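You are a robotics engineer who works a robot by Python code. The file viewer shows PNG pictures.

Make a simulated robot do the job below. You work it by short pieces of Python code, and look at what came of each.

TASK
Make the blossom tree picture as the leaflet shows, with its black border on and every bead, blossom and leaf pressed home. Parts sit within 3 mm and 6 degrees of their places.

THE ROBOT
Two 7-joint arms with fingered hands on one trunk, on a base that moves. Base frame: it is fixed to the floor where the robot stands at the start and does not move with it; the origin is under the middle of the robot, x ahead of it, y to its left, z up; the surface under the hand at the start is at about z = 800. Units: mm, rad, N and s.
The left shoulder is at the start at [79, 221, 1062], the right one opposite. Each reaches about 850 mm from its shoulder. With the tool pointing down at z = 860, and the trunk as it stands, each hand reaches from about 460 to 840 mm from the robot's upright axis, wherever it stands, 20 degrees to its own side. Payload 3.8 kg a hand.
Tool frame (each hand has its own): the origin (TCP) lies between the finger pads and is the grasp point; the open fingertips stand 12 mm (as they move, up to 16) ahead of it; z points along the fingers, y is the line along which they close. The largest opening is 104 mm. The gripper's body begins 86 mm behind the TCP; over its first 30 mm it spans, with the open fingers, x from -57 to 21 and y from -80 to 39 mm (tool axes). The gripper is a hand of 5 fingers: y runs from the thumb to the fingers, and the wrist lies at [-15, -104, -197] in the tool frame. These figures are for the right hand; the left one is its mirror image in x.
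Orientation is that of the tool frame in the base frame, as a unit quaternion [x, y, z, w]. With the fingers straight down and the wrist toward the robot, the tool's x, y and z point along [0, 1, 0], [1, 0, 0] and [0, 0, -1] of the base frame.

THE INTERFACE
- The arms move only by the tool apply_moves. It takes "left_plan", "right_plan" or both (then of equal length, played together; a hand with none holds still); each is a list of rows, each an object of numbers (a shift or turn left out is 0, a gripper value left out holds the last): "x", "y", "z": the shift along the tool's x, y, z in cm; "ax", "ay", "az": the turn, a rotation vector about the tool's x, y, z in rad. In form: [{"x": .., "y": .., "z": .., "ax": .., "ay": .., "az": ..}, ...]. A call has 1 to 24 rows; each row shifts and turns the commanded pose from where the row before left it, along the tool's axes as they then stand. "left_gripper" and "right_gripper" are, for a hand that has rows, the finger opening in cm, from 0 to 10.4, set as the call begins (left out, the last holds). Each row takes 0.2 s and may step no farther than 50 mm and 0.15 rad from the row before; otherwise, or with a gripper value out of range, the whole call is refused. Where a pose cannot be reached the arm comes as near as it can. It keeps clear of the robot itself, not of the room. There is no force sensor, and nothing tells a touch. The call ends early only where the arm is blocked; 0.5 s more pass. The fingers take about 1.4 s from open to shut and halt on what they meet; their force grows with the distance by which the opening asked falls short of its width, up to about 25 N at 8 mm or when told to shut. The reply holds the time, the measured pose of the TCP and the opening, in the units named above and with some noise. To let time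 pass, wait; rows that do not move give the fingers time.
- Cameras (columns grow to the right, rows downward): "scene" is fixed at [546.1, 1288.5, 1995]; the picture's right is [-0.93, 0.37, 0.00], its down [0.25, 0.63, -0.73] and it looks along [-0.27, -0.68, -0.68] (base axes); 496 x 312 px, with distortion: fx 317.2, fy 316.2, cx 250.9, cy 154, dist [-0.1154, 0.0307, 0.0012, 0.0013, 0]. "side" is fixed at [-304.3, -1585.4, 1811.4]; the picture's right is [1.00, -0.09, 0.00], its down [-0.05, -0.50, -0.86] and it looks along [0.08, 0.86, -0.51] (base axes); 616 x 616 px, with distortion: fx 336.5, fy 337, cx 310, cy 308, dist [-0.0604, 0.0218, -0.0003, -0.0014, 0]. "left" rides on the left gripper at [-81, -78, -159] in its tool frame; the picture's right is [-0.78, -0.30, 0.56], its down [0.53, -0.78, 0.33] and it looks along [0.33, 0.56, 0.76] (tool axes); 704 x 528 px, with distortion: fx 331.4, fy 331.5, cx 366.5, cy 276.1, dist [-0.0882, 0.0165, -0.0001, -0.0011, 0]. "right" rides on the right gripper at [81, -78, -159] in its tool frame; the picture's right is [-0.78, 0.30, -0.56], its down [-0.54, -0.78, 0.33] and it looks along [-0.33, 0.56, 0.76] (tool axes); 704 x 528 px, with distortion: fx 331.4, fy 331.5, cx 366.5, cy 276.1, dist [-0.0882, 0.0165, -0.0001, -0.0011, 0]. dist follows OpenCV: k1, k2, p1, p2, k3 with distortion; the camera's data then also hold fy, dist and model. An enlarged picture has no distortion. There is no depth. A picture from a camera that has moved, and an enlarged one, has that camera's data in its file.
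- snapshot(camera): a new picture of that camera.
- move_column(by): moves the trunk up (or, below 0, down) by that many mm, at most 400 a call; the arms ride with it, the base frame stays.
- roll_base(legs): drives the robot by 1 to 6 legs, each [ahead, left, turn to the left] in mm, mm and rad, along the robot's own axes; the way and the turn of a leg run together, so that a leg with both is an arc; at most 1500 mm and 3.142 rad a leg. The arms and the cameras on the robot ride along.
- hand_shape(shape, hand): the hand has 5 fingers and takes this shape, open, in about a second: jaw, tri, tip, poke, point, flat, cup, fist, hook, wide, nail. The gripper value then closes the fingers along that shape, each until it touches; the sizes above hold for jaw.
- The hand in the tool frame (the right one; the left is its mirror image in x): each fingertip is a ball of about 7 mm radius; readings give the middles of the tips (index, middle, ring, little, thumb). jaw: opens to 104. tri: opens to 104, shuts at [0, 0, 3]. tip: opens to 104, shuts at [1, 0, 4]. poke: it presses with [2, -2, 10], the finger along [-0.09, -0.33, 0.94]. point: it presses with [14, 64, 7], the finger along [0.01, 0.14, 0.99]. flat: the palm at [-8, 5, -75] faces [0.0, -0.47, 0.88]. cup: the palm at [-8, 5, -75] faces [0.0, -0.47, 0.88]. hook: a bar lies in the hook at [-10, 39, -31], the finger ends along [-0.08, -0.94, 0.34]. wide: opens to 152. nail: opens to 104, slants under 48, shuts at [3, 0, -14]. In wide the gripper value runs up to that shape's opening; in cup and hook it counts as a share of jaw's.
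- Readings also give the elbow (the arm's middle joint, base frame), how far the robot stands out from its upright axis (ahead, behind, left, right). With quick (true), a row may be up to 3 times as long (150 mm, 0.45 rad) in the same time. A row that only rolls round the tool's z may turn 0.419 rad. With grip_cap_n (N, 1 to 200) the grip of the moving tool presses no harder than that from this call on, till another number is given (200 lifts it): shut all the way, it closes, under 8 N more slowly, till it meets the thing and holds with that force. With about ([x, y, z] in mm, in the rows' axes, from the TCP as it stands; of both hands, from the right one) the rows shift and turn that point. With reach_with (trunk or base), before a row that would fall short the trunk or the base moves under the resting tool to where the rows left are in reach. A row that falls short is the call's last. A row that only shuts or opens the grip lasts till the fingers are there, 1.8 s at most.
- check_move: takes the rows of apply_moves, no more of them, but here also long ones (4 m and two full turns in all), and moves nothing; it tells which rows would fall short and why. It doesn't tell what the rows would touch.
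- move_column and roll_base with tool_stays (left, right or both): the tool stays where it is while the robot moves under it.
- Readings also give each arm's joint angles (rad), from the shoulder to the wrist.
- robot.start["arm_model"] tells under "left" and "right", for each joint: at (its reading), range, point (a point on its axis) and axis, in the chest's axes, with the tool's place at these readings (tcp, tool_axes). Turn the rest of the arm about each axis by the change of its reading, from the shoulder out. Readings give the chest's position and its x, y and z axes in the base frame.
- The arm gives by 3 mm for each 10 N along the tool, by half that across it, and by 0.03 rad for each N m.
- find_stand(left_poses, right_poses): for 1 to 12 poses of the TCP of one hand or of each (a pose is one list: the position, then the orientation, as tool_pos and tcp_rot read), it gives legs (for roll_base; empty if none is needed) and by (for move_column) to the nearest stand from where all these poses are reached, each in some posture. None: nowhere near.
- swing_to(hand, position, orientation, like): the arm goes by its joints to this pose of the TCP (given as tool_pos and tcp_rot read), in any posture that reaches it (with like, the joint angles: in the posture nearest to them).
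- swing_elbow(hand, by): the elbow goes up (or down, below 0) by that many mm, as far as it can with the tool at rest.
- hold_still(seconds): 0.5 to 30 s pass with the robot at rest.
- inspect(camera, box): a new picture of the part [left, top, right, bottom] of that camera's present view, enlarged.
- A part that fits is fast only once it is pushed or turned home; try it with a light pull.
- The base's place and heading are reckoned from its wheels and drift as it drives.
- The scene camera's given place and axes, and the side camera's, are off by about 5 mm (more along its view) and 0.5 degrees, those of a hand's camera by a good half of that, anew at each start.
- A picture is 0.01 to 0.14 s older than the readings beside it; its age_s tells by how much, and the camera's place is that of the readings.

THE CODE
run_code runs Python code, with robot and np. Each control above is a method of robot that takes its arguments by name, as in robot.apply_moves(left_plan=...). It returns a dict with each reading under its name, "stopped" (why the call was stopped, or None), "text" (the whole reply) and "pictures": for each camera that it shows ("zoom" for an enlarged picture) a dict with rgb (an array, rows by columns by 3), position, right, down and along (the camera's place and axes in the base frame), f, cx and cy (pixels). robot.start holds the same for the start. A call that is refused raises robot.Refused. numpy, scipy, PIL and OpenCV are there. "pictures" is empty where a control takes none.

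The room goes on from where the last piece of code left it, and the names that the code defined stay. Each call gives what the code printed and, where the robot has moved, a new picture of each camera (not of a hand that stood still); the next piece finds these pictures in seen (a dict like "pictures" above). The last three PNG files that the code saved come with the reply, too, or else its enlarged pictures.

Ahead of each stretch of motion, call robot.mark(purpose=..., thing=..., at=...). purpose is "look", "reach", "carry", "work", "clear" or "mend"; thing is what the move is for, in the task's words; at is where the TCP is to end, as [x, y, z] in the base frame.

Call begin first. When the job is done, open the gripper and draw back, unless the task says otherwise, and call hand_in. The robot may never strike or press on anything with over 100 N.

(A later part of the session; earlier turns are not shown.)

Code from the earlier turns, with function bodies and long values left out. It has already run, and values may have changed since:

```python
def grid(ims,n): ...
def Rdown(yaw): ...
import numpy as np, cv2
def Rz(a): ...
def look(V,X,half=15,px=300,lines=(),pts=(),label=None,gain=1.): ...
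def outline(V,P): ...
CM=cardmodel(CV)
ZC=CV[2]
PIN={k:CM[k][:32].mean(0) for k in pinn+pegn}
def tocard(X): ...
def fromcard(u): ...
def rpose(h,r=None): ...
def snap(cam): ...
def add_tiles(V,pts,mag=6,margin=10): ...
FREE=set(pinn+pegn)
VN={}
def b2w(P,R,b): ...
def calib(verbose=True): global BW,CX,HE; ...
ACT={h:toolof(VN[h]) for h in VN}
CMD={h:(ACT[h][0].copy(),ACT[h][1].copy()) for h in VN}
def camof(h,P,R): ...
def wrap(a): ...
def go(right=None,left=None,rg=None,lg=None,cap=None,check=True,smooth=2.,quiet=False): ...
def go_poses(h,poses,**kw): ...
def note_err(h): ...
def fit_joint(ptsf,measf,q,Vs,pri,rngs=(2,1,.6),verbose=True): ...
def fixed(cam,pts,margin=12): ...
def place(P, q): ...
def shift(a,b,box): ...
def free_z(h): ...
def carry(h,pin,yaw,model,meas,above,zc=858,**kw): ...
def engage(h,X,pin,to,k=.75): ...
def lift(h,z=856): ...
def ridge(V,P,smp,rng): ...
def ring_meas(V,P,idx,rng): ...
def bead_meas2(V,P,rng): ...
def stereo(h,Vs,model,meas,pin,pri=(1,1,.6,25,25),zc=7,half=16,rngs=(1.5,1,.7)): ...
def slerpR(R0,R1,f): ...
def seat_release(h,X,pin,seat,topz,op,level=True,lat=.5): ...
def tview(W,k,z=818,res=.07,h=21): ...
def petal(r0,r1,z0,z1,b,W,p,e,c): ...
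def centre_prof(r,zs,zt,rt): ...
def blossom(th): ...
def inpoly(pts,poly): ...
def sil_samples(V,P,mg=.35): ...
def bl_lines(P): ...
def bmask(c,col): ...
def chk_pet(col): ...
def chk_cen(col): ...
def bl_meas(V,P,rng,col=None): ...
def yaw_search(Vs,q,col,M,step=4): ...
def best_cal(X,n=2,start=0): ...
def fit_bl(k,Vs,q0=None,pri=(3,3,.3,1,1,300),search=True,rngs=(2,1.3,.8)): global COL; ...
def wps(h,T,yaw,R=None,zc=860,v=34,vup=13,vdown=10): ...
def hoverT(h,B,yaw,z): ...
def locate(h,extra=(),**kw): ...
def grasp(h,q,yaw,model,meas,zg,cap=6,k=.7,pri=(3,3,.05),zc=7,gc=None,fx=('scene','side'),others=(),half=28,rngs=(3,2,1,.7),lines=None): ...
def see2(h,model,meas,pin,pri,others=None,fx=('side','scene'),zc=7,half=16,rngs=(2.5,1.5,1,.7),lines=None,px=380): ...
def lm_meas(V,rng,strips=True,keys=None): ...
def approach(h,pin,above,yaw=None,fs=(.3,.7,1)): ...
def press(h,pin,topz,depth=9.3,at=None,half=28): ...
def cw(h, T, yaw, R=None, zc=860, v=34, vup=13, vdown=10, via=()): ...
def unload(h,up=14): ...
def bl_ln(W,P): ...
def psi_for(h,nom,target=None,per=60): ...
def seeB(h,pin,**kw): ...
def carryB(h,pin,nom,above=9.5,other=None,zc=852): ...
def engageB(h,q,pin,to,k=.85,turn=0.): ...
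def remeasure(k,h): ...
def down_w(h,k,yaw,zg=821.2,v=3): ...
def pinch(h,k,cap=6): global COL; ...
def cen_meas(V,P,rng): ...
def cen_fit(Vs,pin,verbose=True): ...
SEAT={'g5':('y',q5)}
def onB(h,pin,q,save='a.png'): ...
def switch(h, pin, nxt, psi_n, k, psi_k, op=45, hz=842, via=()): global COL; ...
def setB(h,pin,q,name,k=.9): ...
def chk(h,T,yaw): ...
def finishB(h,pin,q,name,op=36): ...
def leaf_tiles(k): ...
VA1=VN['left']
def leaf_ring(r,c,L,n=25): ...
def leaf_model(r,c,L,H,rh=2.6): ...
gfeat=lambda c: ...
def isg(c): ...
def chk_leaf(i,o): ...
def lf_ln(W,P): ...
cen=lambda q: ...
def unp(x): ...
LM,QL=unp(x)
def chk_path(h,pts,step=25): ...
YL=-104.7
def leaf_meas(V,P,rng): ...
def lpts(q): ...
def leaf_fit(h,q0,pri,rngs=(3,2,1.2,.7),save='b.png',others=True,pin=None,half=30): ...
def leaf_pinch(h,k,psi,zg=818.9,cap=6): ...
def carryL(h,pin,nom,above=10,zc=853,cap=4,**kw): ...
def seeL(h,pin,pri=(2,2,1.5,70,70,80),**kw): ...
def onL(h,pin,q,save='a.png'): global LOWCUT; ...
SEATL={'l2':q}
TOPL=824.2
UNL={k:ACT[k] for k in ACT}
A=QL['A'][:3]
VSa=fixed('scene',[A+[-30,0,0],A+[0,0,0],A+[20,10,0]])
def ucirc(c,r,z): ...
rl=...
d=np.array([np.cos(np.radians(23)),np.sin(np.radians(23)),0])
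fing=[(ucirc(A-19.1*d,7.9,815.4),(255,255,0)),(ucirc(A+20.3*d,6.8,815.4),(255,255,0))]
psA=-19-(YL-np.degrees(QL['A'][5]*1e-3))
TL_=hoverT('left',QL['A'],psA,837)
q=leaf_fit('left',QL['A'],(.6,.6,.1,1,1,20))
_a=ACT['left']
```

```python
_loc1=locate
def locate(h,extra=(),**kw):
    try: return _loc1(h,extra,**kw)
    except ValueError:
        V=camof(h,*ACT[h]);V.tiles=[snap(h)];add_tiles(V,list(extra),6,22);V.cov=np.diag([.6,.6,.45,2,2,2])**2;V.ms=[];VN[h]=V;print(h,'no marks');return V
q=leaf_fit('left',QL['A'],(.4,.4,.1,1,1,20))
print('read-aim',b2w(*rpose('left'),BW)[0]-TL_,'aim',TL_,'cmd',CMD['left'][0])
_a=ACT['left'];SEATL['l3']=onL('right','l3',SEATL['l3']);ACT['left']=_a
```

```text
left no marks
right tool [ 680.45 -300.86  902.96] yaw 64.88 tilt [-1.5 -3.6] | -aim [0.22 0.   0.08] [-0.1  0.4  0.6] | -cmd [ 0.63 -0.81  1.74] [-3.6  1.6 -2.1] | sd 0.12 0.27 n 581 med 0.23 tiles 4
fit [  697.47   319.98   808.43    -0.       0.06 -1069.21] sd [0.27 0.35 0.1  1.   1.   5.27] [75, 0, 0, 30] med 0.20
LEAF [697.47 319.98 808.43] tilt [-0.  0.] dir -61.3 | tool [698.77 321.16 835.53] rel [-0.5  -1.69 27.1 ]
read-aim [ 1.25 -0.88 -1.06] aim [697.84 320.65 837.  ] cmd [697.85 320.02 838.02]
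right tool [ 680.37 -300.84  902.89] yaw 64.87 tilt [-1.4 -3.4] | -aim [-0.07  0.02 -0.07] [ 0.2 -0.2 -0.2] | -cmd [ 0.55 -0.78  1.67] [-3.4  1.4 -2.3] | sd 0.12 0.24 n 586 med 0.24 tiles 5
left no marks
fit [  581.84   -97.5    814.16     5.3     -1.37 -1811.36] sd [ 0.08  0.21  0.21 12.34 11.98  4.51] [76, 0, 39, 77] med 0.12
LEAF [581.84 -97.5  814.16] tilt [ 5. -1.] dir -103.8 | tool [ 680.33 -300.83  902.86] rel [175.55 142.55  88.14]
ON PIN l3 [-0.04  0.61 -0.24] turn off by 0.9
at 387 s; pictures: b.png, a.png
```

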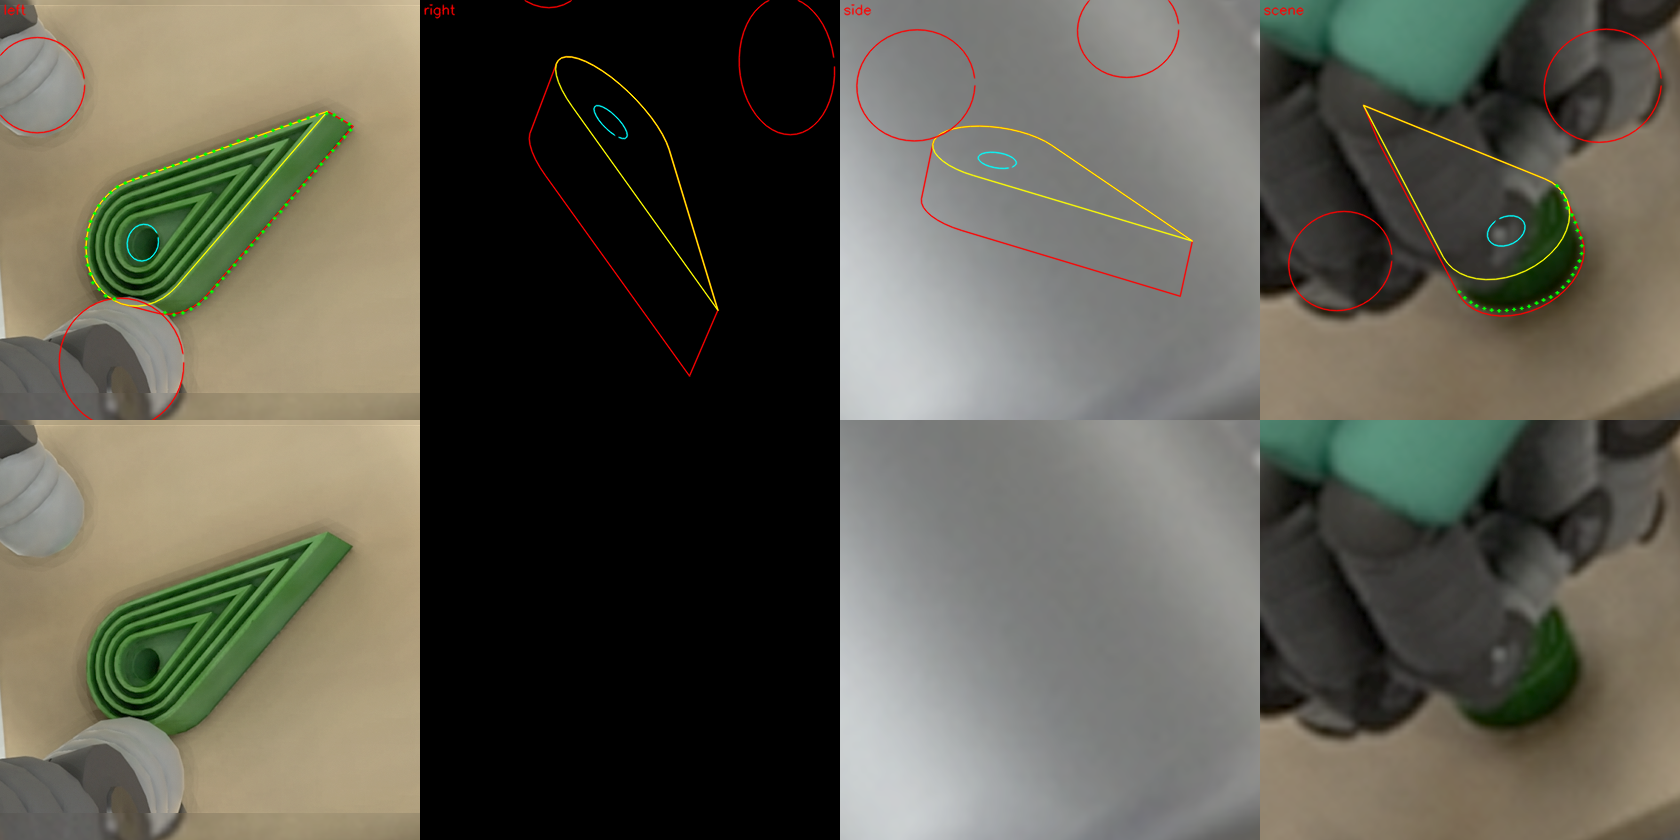

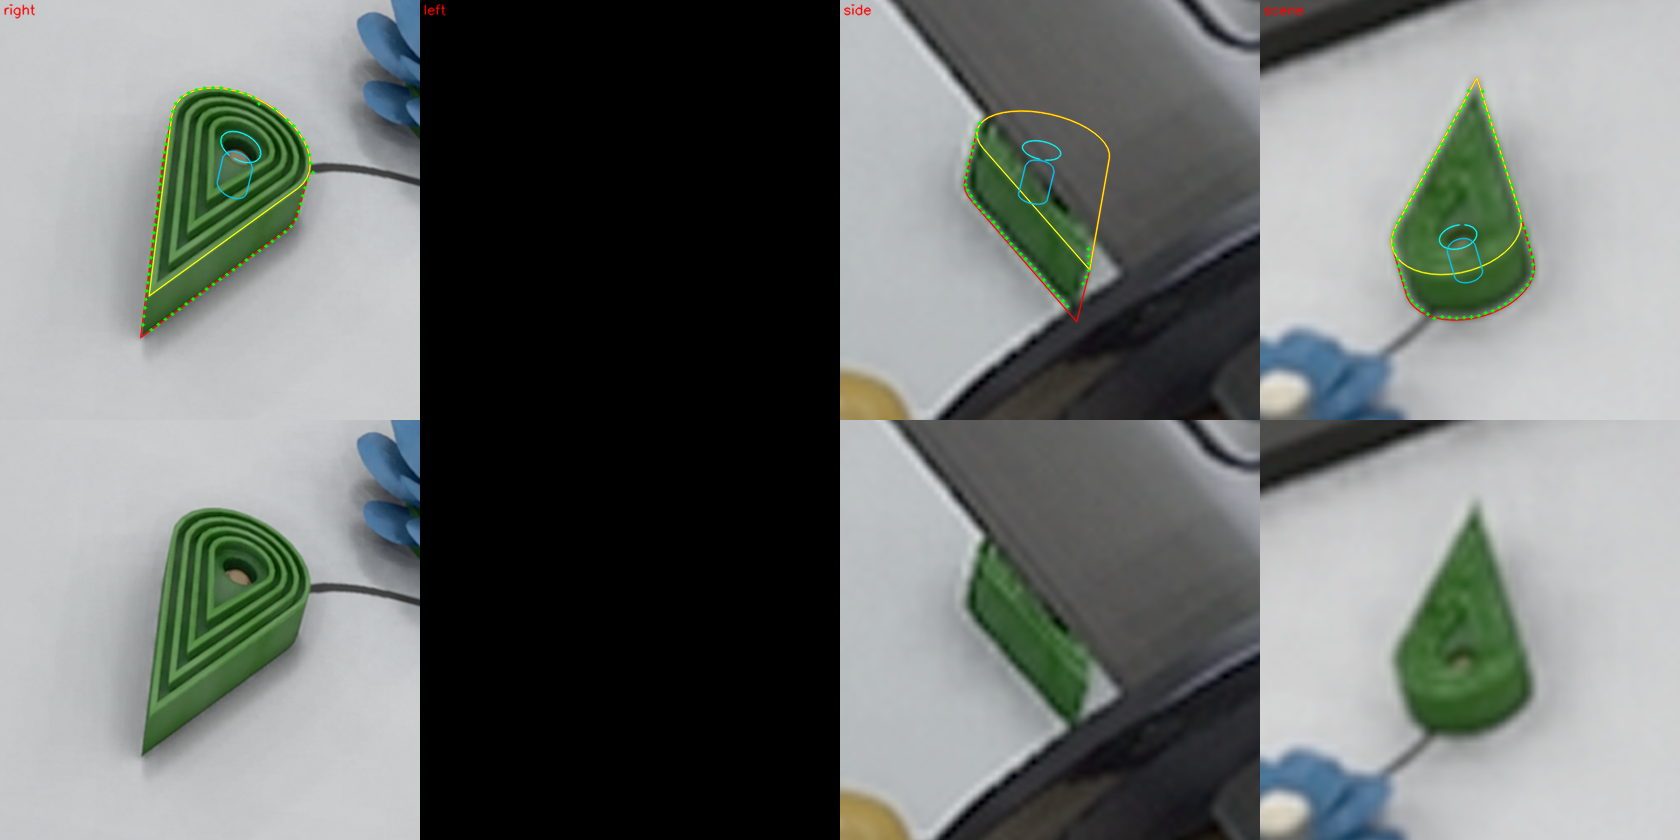

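```python
QL['A']=q.copy();Rl=slerpR(Rdown(psA),ACT['left'][1],.4)
ACT['left']=(q[:3]-Rl@np.array([-.25,-1.45,27.7]),Rl);print(ACT['left'][0]);note_err('left')
q=leaf_pinch('left','A',psA,zg=819.4)
```

```text
[698.68 320.82 836.13]
left 7 rows t 388.1 read-aim [ 0.3 -2.4  1.4] w 26.3 elbow [264.8, 255.1, 1011.0] tips [[-0.5, 20.6, 3.9], [9.2, -4.0, -45.7], [0.5, -21.1, 3.1]]
left 1 rows t 388.8 read-aim [ 1.3 -1.6  2.3] w 11.5 elbow [264.8, 255.1, 1011.0] tips [[0.3, 16.3, 4.8], [9.2, -4.0, -45.7], [-0.6, -14.7, 2.8]]
left no marks
right tool [ 680.35 -301.07  902.92] yaw 64.88 tilt [-1.6 -3.4] | -aim [ 0.02 -0.25  0.07] [-0.1  0.3  0.3] | -cmd [ 0.54 -1.02  1.7 ] [-3.5  1.6 -2.1] | sd 0.13 0.27 n 566 med 0.23 tiles 4
fit [  698.7    319.54   808.39   -11.35     2.97 -1158.98] sd [ 1.17  1.17  0.46 13.82 15.36  7.65] [70, 0, 0, 0] med 0.13
LEAF [698.7  319.54 808.39] tilt [-11.   3.] dir -66.4 | tool [697.42 320.82 820.2 ] rel [-1.71  0.64 11.81]
moved [  1.23  -0.45  -0.04 -11.35   2.91 -89.76]
at 389 s; pictures: scene, left, side, b.png
```

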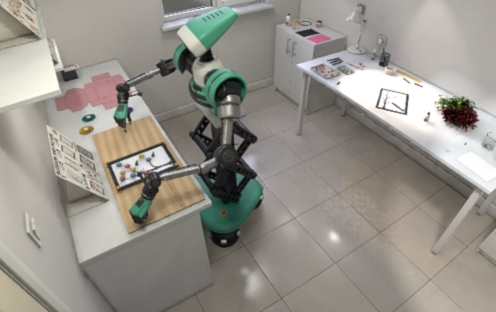

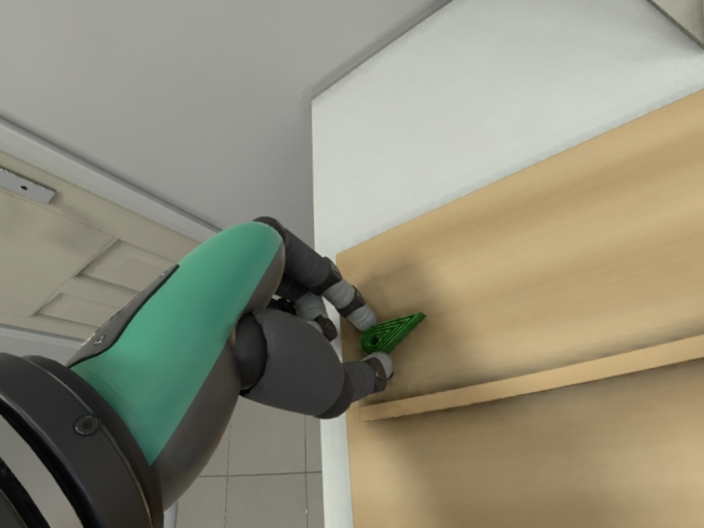

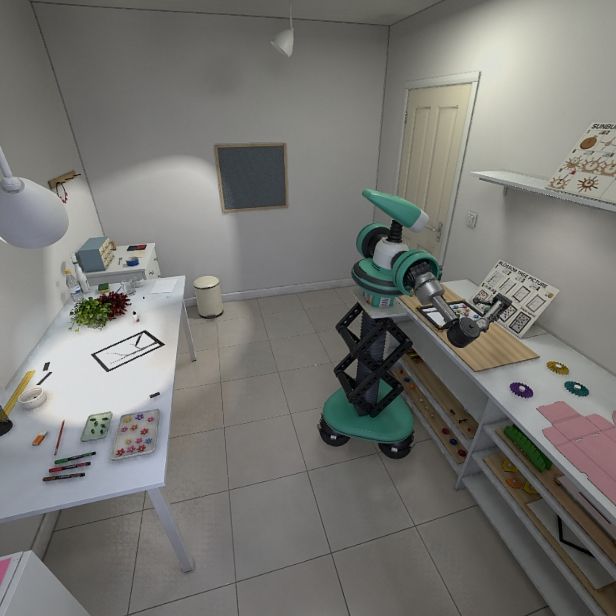

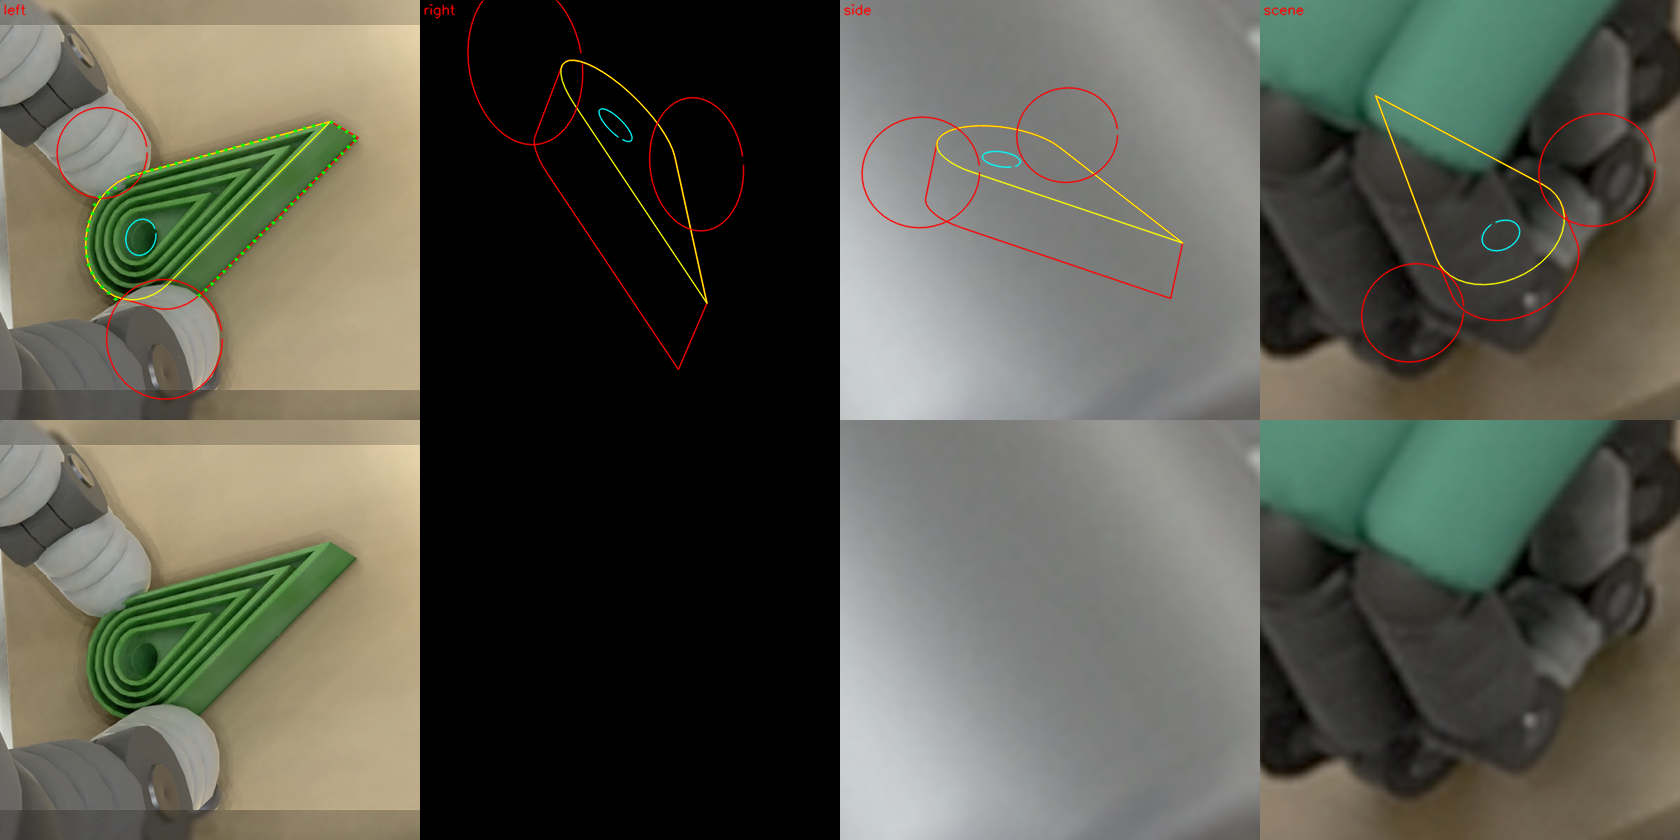

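```python
carryL('left','l1',-16,zc=855,above=10.5)
q=seeL('left','l1');note_err('left')
```

```text
psi -14.173305738350052
left 20 rows t 393.3 read-aim [ 0.3  0.1 -0.5] w 12.0 elbow [269.4, 192.6, 970.4] tips [[-0.1, 14.3, 5.1], [9.4, -2.7, -54.5], [-0.6, -14.7, 2.8]]
left tool [645.94 -15.63 837.08] yaw -14.15 tilt [6.1 7.5] | -aim [-0.78  0.7   0.36] [-0.8  3.4  0.4] | -cmd [-0.67  0.44 -1.03] [-0.8  3.4  0.4] | sd 0.16 0.68 n 283 med 0.29 tiles 5
right tool [ 680.47 -300.86  902.85] yaw 64.88 tilt [-1.6 -3.6] | -aim [ 0.12  0.21 -0.07] [-0.2  0.1  0. ] | -cmd [ 0.66 -0.81  1.63] [-3.7  1.7 -2.1] | sd 0.14 0.27 n 460 med 0.24 tiles 5
fit [  645.68   -17.24   824.66    22.36    11.82 -1814.99] sd [ 0.06  0.12  0.11  5.48 12.4   2.29] [64, 69, 0, 47] med 0.22
LEAF [645.68 -17.24 824.66] tilt [22. 12.] dir -104.0 | tool [646.02 -15.57 837.04] rel [-1.8   0.03 12.36]
PART - PIN [-1.36  0.8  10.26] turn off by 0.7
at 393 s; pictures: scene, left, side, b.png
```

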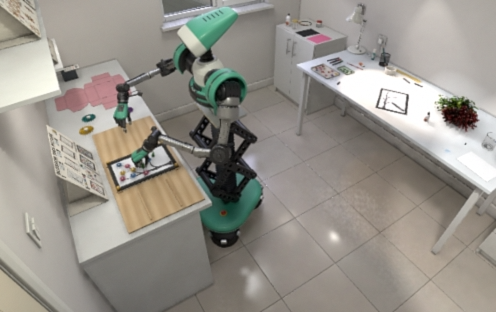

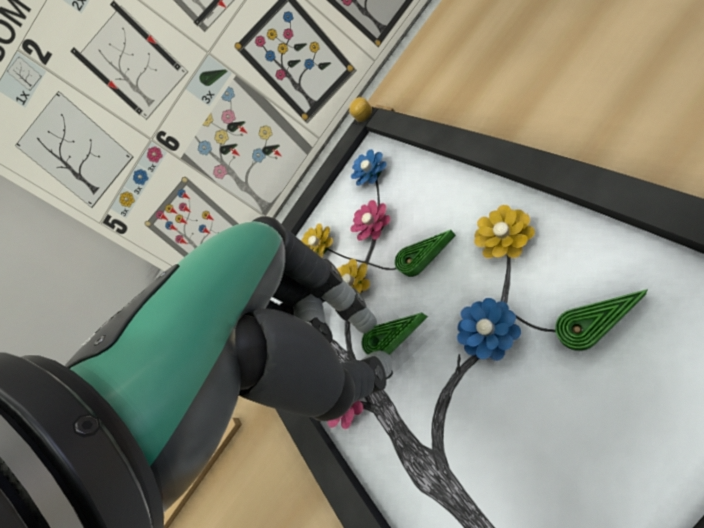

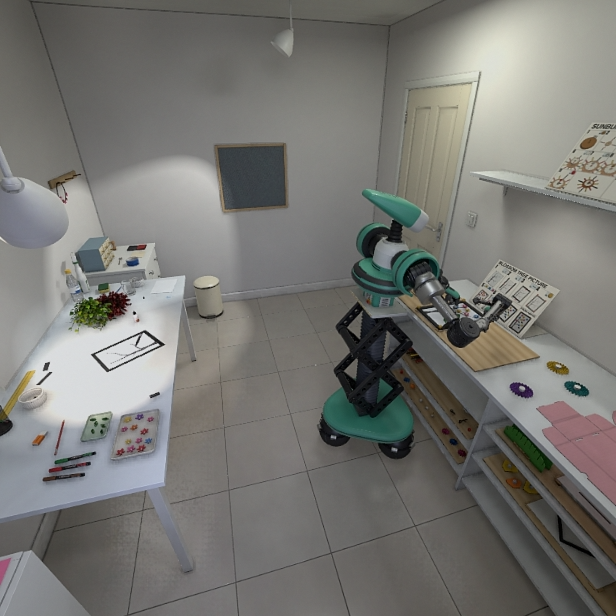

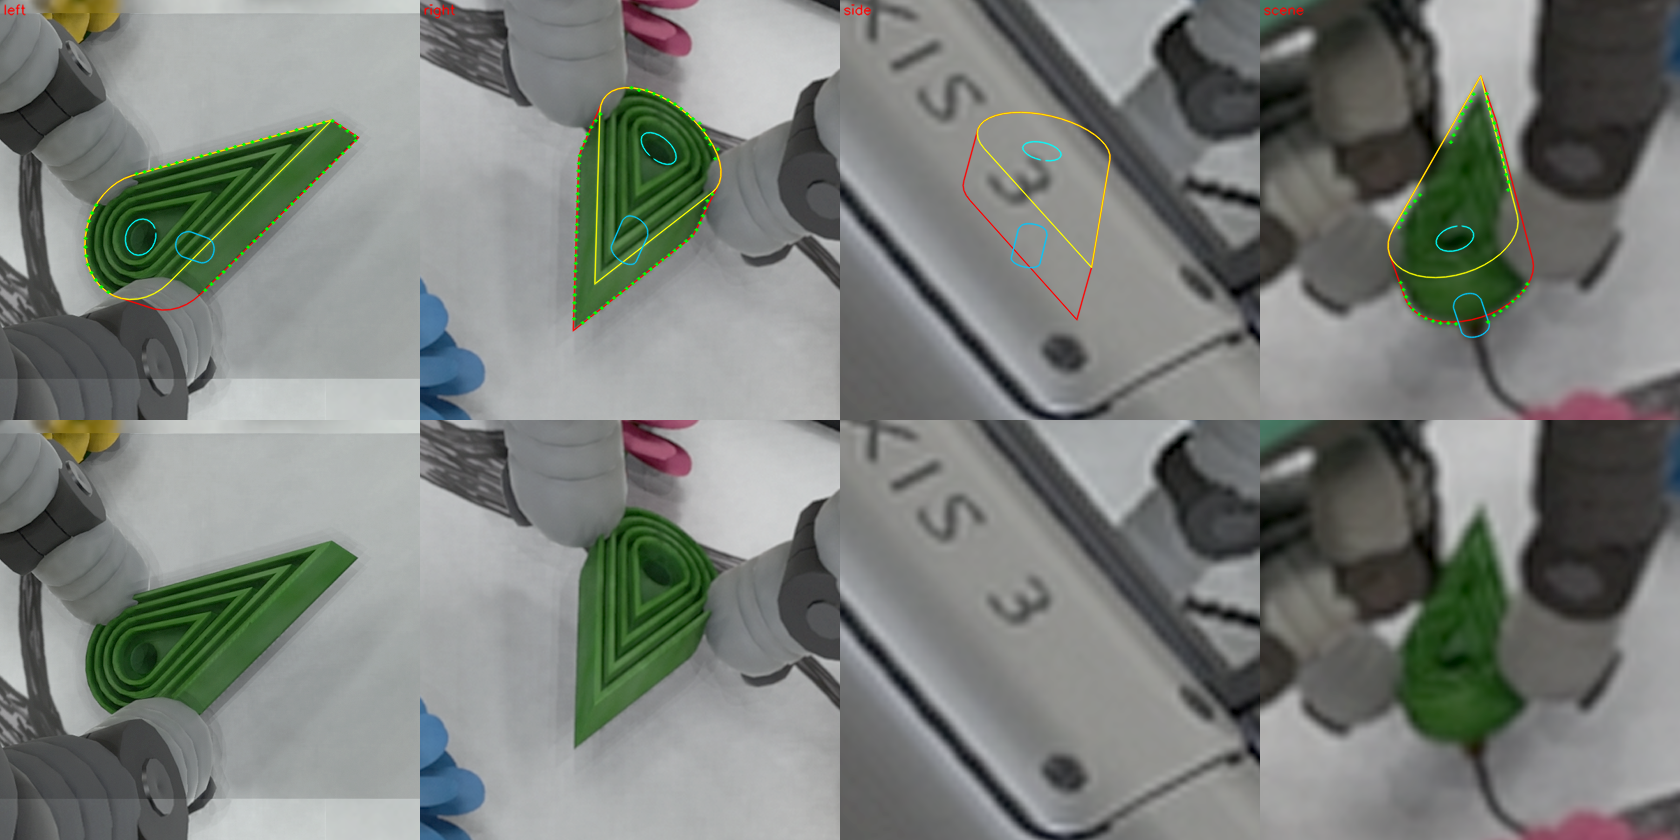

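```python
qA=q.copy();_a=ACT['left']
VL=VN['left'];VR=VN['right'];ims=[]
for pin in ('l2','l3'):
    pts=lpts(SEATL[pin]);add_tiles(VL,pts,6,18);add_tiles(VR,pts,6,18);LOWCUT=True
    qq,ms,Vs=fit_joint(lambda q:place(LM,q),leaf_meas,np.r_[PIN[pin]+[0,0,.1],0,0,SEATL[pin][5]],[VL,VR],(1,1,1,1,1,100),(2,1,.6));LOWCUT=False
    d=Rz(-qq[5]*1e-3)@(qq[:3]-PIN[pin]);print(pin,'along, across, up',d,'dir',np.degrees(qq[5]*1e-3))
    ims+=[look(W,PIN[pin]+[0,0,6],7,420,[(outline(W,CM[pin]),(0,200,255))]+lf_ln(W,place(LM,qq))[2:],gain=2.) for W in Vs]
for pin in ('g8','g9'):
    COL=SEAT[pin][0];X=PIN[pin]+[0,0,12];add_tiles(VL,[X],6,22);add_tiles(VR,[X],6,22);cen_fit([VL,VR],pin)
grid(ims,4).save('a.png')
```

```text
fit [  677.5    -62.43   814.64    -0.01    -0.01 -1823.25] sd [0.07 0.08 0.09 0.99 0.99 2.99] [80, 76] med 0.11
l2 along, across, up [-0.05 -0.03  0.24] dir -104.46465758724901
fit [  581.81   -98.15   814.76     0.05    -0.   -1810.97] sd [0.05 0.09 0.11 0.99 0.99 2.31] [80, 78] med 0.09
l3 along, across, up [ 0.05 -0.07  0.36] dir -103.76082288703147
CENTRE g8 [-0.07 -0.04  0.48] [32, 32]
CENTRE g9 [-0.04  0.04  0.37] [33, 30]
at 393 s; pictures: a.png
```

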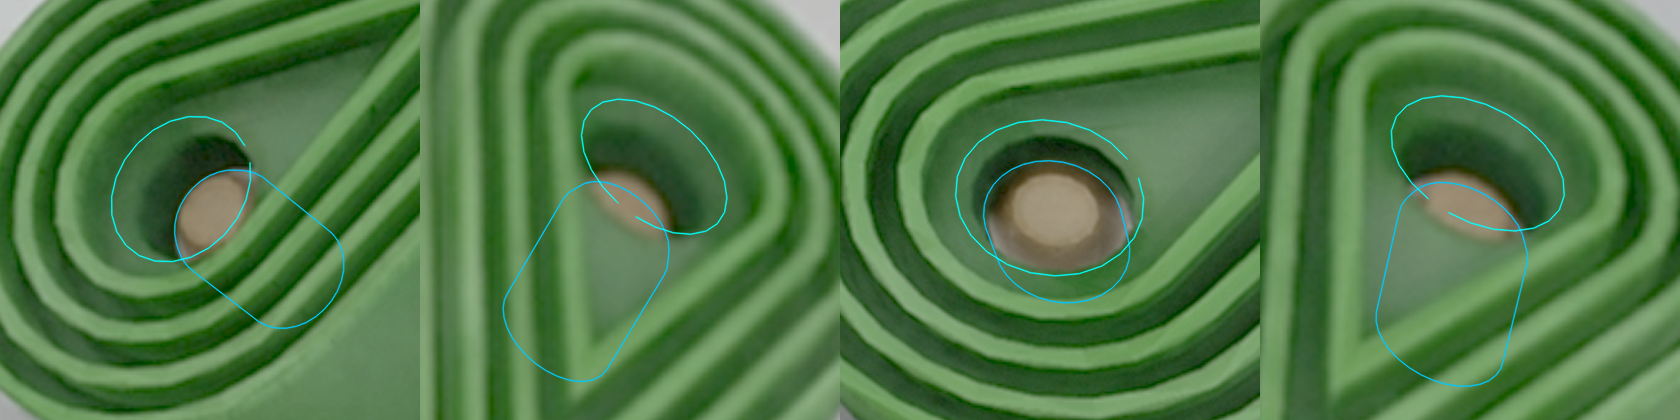

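```python
q=qA;ACT['left']=_a
engageB('left',q,'l1',2.4,k=.92,turn=-.7)
q=seeL('left','l1')
```

```text
left 4 rows t 394.3 read-aim [ 0.7 -0.4 -0. ] w 12.9 tips [[-0.5, 12.9, 3.9], [8.2, -3.0, -52.9], [-0.6, -14.7, 2.8]]
left tool [647.38 -17.29 829.61] yaw -14.66 tilt [6.4 6.9] | -aim [ 0.11 -0.99  0.43] [ 0.3 -0.5  3.7] | -cmd [-0.51 -0.51 -0.64] [-1.3  3.2  3.9] | sd 0.15 0.62 n 259 med 0.29 tiles 5
right tool [ 680.41 -300.75  902.86] yaw 64.88 tilt [-1.4 -3.6] | -aim [-0.07  0.11  0.01] [ 0.  -0.2 -0. ] | -cmd [ 0.59 -0.7   1.64] [-3.6  1.4 -2.1] | sd 0.13 0.27 n 462 med 0.23 tiles 5
fit [  647.     -18.03   817.37    74.24   -54.52 -1856.09] sd [ 0.06  0.12  0.11  6.01 11.26  2.4 ] [65, 68, 0, 50] med 0.19
LEAF [647.   -18.03 817.37] tilt [ 74. -55.] dir -106.3 | tool [647.46 -17.27 829.59] rel [-0.95 -0.3  12.21]
PART - PIN [-0.04  0.01  2.97] turn off by -1.6
at 394 s; pictures: scene, left, side, b.png
```

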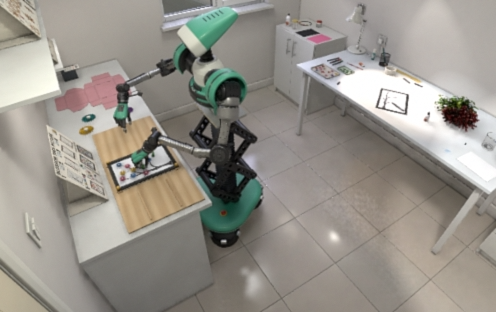

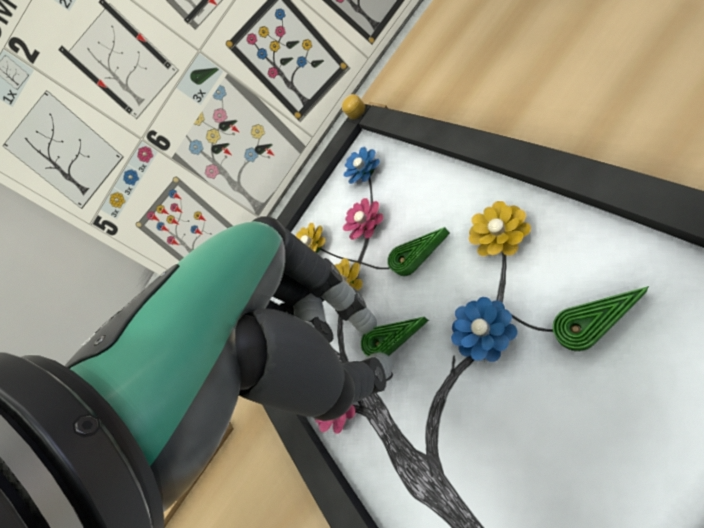

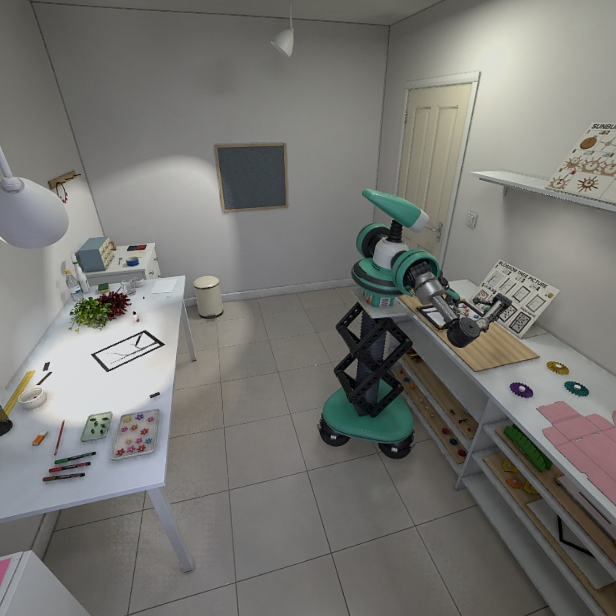

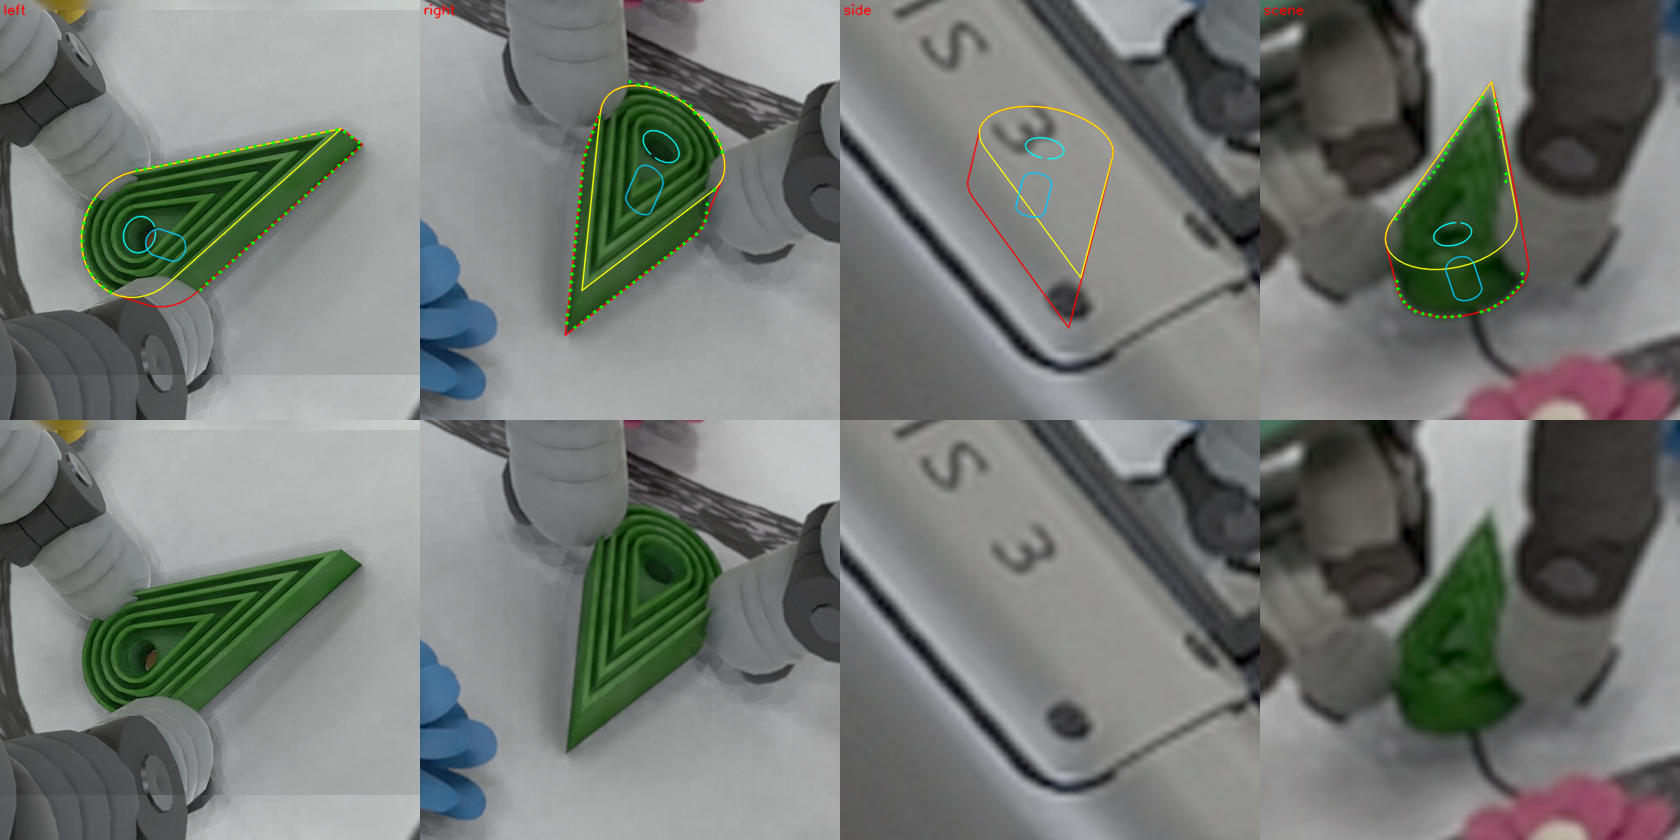

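```python
P,R=ACT['left'];R1=Rz(np.radians(1.2))@R;d=np.array([0,.7,-2.5])
go_poses('left',[(P+d*f,slerpR(R,R1,f)) for f in (.5,1)])
seat_release('left',np.r_[PIN['l1']+[0,0,.4]],'l1',.4,TOPL,24);FREE.discard('l1')
q=onL('left','l1',q)
```

```text
left 2 rows t 395.0 read-aim [ 0.6 -1.1  0.9] w 12.9 tips [[-0.5, 12.9, 3.9], [8.2, -3.0, -52.9], [-0.6, -14.7, 2.8]]
left 6 rows t 397.3 read-aim [ 1.8 -0.3 -0.6] w 25.1 tips [[-0.1, 19.0, 3.5], [8.0, -4.0, -46.6], [0.1, -20.0, 3.0]]
left tool [648.61 -17.25 837.21] yaw -13.84 tilt [ 1.9 -0.5] | -aim [ 0.7   0.58 -1.69] [-0.5 -1.9 -6.4] | -cmd [ 0.31  0.12 -2.35] [-2.1  1.5 -2.8] | sd 0.16 0.66 n 256 med 0.32 tiles 5
right tool [ 680.51 -300.57  902.89] yaw 64.88 tilt [-1.4 -3.6] | -aim [0.1  0.19 0.02] [ 0.  0. -0.] | -cmd [ 0.69 -0.51  1.67] [-3.6  1.5 -2.1] | sd 0.13 0.27 n 470 med 0.21 tiles 5
fit [  647.31   -18.02   814.53     2.01    -0.93 -1848.29] sd [0.06 0.12 0.11 8.28 9.35 3.02] [74, 78, 0, 76] med 0.09
LEAF [647.31 -18.02 814.53] tilt [ 2. -1.] dir -105.9 | tool [648.61 -17.23 837.21] rel [-1.07 -1.11 22.68]
ON PIN l1 [0.27 0.02 0.13] turn off by -1.2
at 397 s; pictures: scene, left, side, a.png
```

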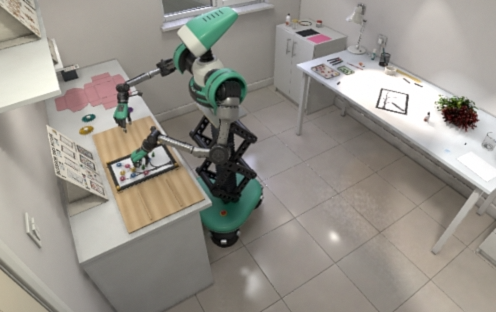

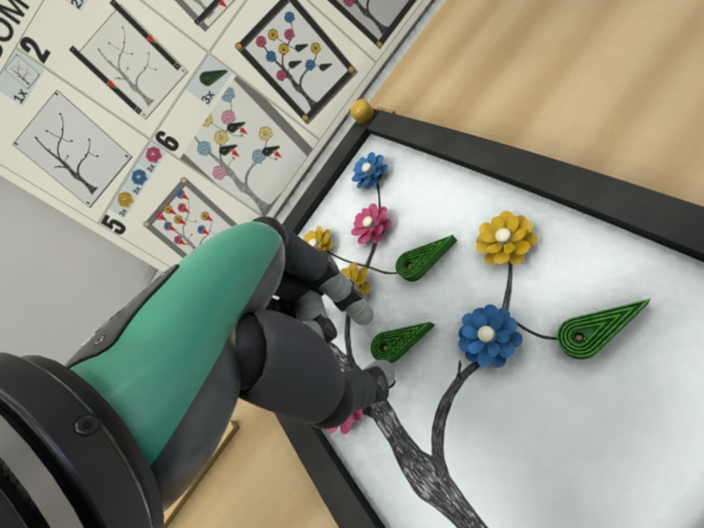

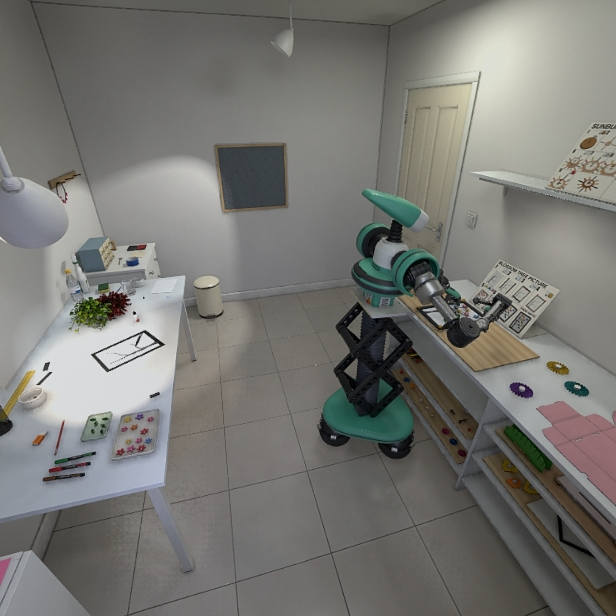

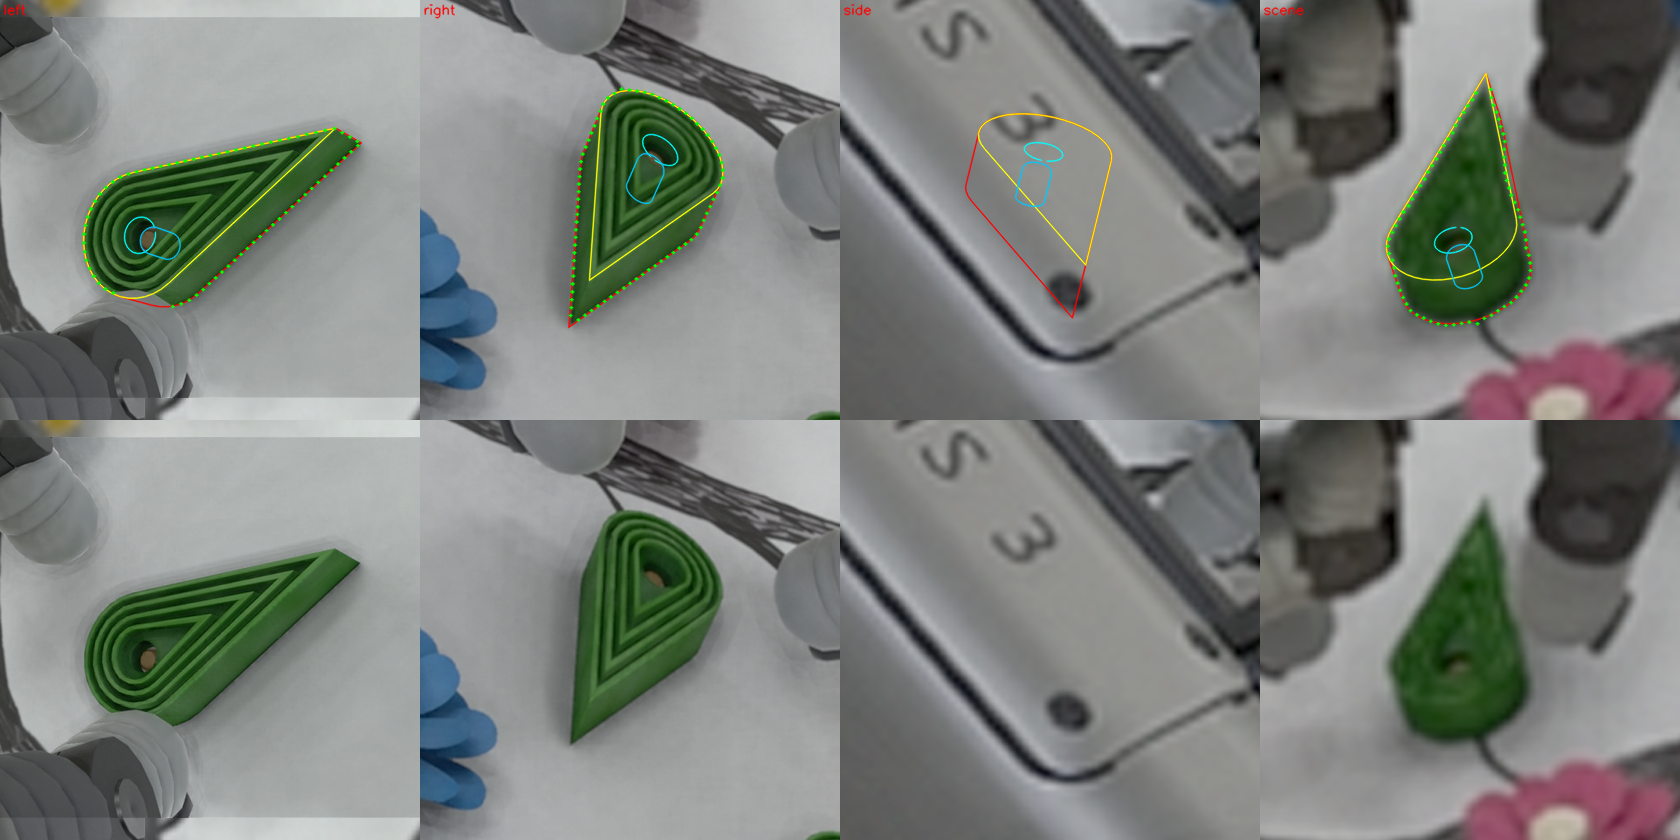

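```python
SEATL['l1']=q;UNL={k:ACT[k] for k in ACT}
robot.mark(purpose="work",thing="press the leaf home",at=[647,-18,834])
F=press('left','l1',TOPL,9.8)
```

```text
left 7 rows t 400.2 read-aim [-1.4 -3.6 10.8] w 0.0 tips [[-2.1, 2.4, 4.0], [8.5, -3.6, -57.0], [3.6, -6.0, 3.1]]
left tool [646.31 -21.2  834.93] yaw -13.94 tilt [ 8.9 -4.4] | -aim [-1.88 -3.61  0.13] [-3.6 -7.  -1.8] | -cmd [-1.59 -3.49  7.59] [-6.  -5.4 -4.6] | sd 0.15 0.61 n 274 med 0.32 tiles 5
PRESS about 33 N, tool z - top 10.7
right tool [ 678.74 -301.1   903.41] yaw 64.87 tilt [ 0.1 -2.8] | -aim [-1.77 -0.54  0.53] [ 0.8 -1.6 -0.1] | -cmd [-1.08 -1.05  2.19] [-2.9 -0.1 -2.2] | sd 0.14 0.27 n 486 med 0.21 tiles 5
at 400 s; pictures: scene, left, side, c.png
```

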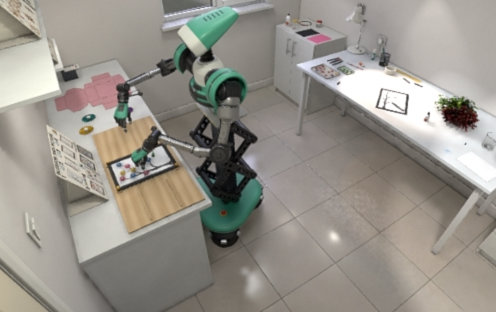

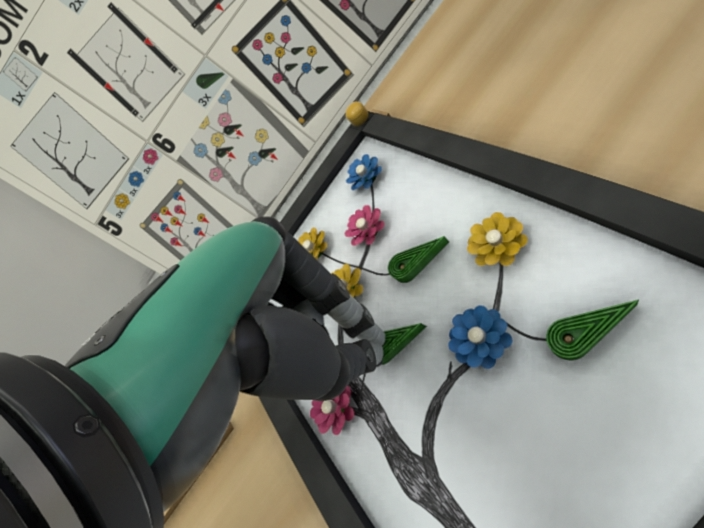

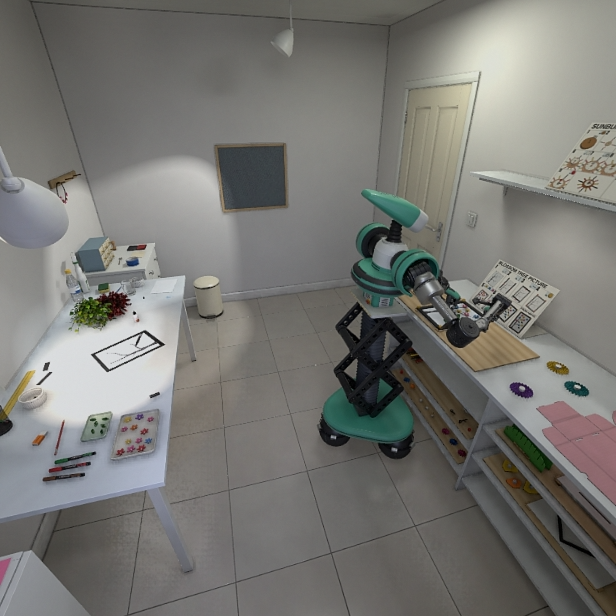

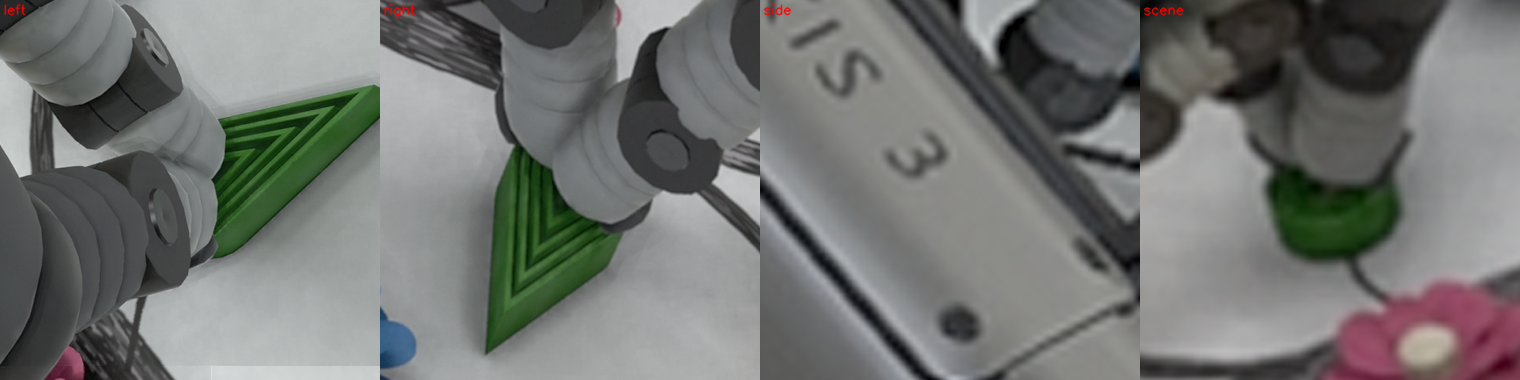

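```python
robot.mark(purpose="clear",thing="the finished picture",at=[590,190,900])
unload('left',17);ACT['right']=UNL['right']
TL_=np.array([590,190,900.])
go(left=cw('left',TL_,-62,zc=868,v=28)[:-1],lg=60,quiet=True);ACT['left']=(TL_,Rdown(-62))
allp=[PIN[k]+[0,0,12] for k in SEAT]+sum([lpts(SEATL[k]) for k in SEATL],[])+[PIN[k]+[0,0,15] for k in ('TL','TR','BL','BR')]
VL=locate('left',allp,cal=False);VR=locate('right',allp,cal=False)
for pin in sorted(SEAT):
    COL=SEAT[pin][0];print(COL,end=' ');cen_fit([VL,VR],pin)
LOWCUT=True
for pin in ('l1','l2','l3'):
    qq,ms,Vs=fit_joint(lambda q:place(LM,q),leaf_meas,np.r_[PIN[pin]+[0,0,.1],0,0,SEATL[pin][5]],[VL,VR],(1,1,1,1,1,100),(2,1,.6),verbose=False)
    print(pin,(qq[:3]-PIN[pin]).round(2),'dir off %.1f'%wrap(np.degrees(qq[5]*1e-3)-YL),[len(m[0]) for m in ms])
LOWCUT=False
grid([look(W,PIN[k]+[0,0,13],16,380,gain=1.5,label=k+' '+W.cam) for W in (VL,VR) for k in ('TL','TR','BL','BR')],4).save('a.png')
```

```text
left 2 rows t 401.1 read-aim [-2.1  0.2  1.7] w 0.0 tips [[-3.4, 2.7, 4.2], [7.5, -2.9, -56.3], [3.5, -5.2, 3.4]]
left tool [591.39 190.49 901.03] yaw -62.20 tilt [ 1.5 -1.4] | -aim [1.39 0.49 1.03] [-1.4 -1.5 -3.6] | -cmd [ 1.41  1.31 -1.32] [-1.4 -1.5 -3.6] | sd 0.09 0.20 n 501 med 0.28 tiles 12
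right tool [ 680.36 -300.5   902.78] yaw 64.88 tilt [-1.7 -3.5] | -aim [-0.15  0.07 -0.11] [0.1 0.3 0. ] | -cmd [ 0.54 -0.45  1.56] [-3.5  1.7 -2.1] | sd 0.10 0.20 n 531 med 0.21 tiles 12
p CENTRE g1 [0.09 0.11 0.54] [31, 30]
b CENTRE g2 [0.01 0.12 0.55] [34, 32]
p CENTRE g3 [-0.01  0.03  0.48] [30, 31]
y CENTRE g4 [-0.01  0.05  0.55] [29, 29]
y CENTRE g5 [ 0.01 -0.04  0.56] [29, 29]
p CENTRE g6 [ 0.03 -0.06  0.52] [33, 31]
b CENTRE g7 [0.01 0.03 0.55] [34, 32]
b CENTRE g8 [-0.08 -0.08  0.51] [33, 32]
y CENTRE g9 [-0.07 -0.07  0.47] [28, 31]
l1 [-0.03  0.03  0.26] dir off -1.0 [80, 78]
l2 [-0.02  0.01  0.21] dir off 0.4 [79, 75]
l3 [-0.14  0.05  0.27] dir off 1.0 [79, 75]
at 404 s; pictures: scene, left, side, a.png
```

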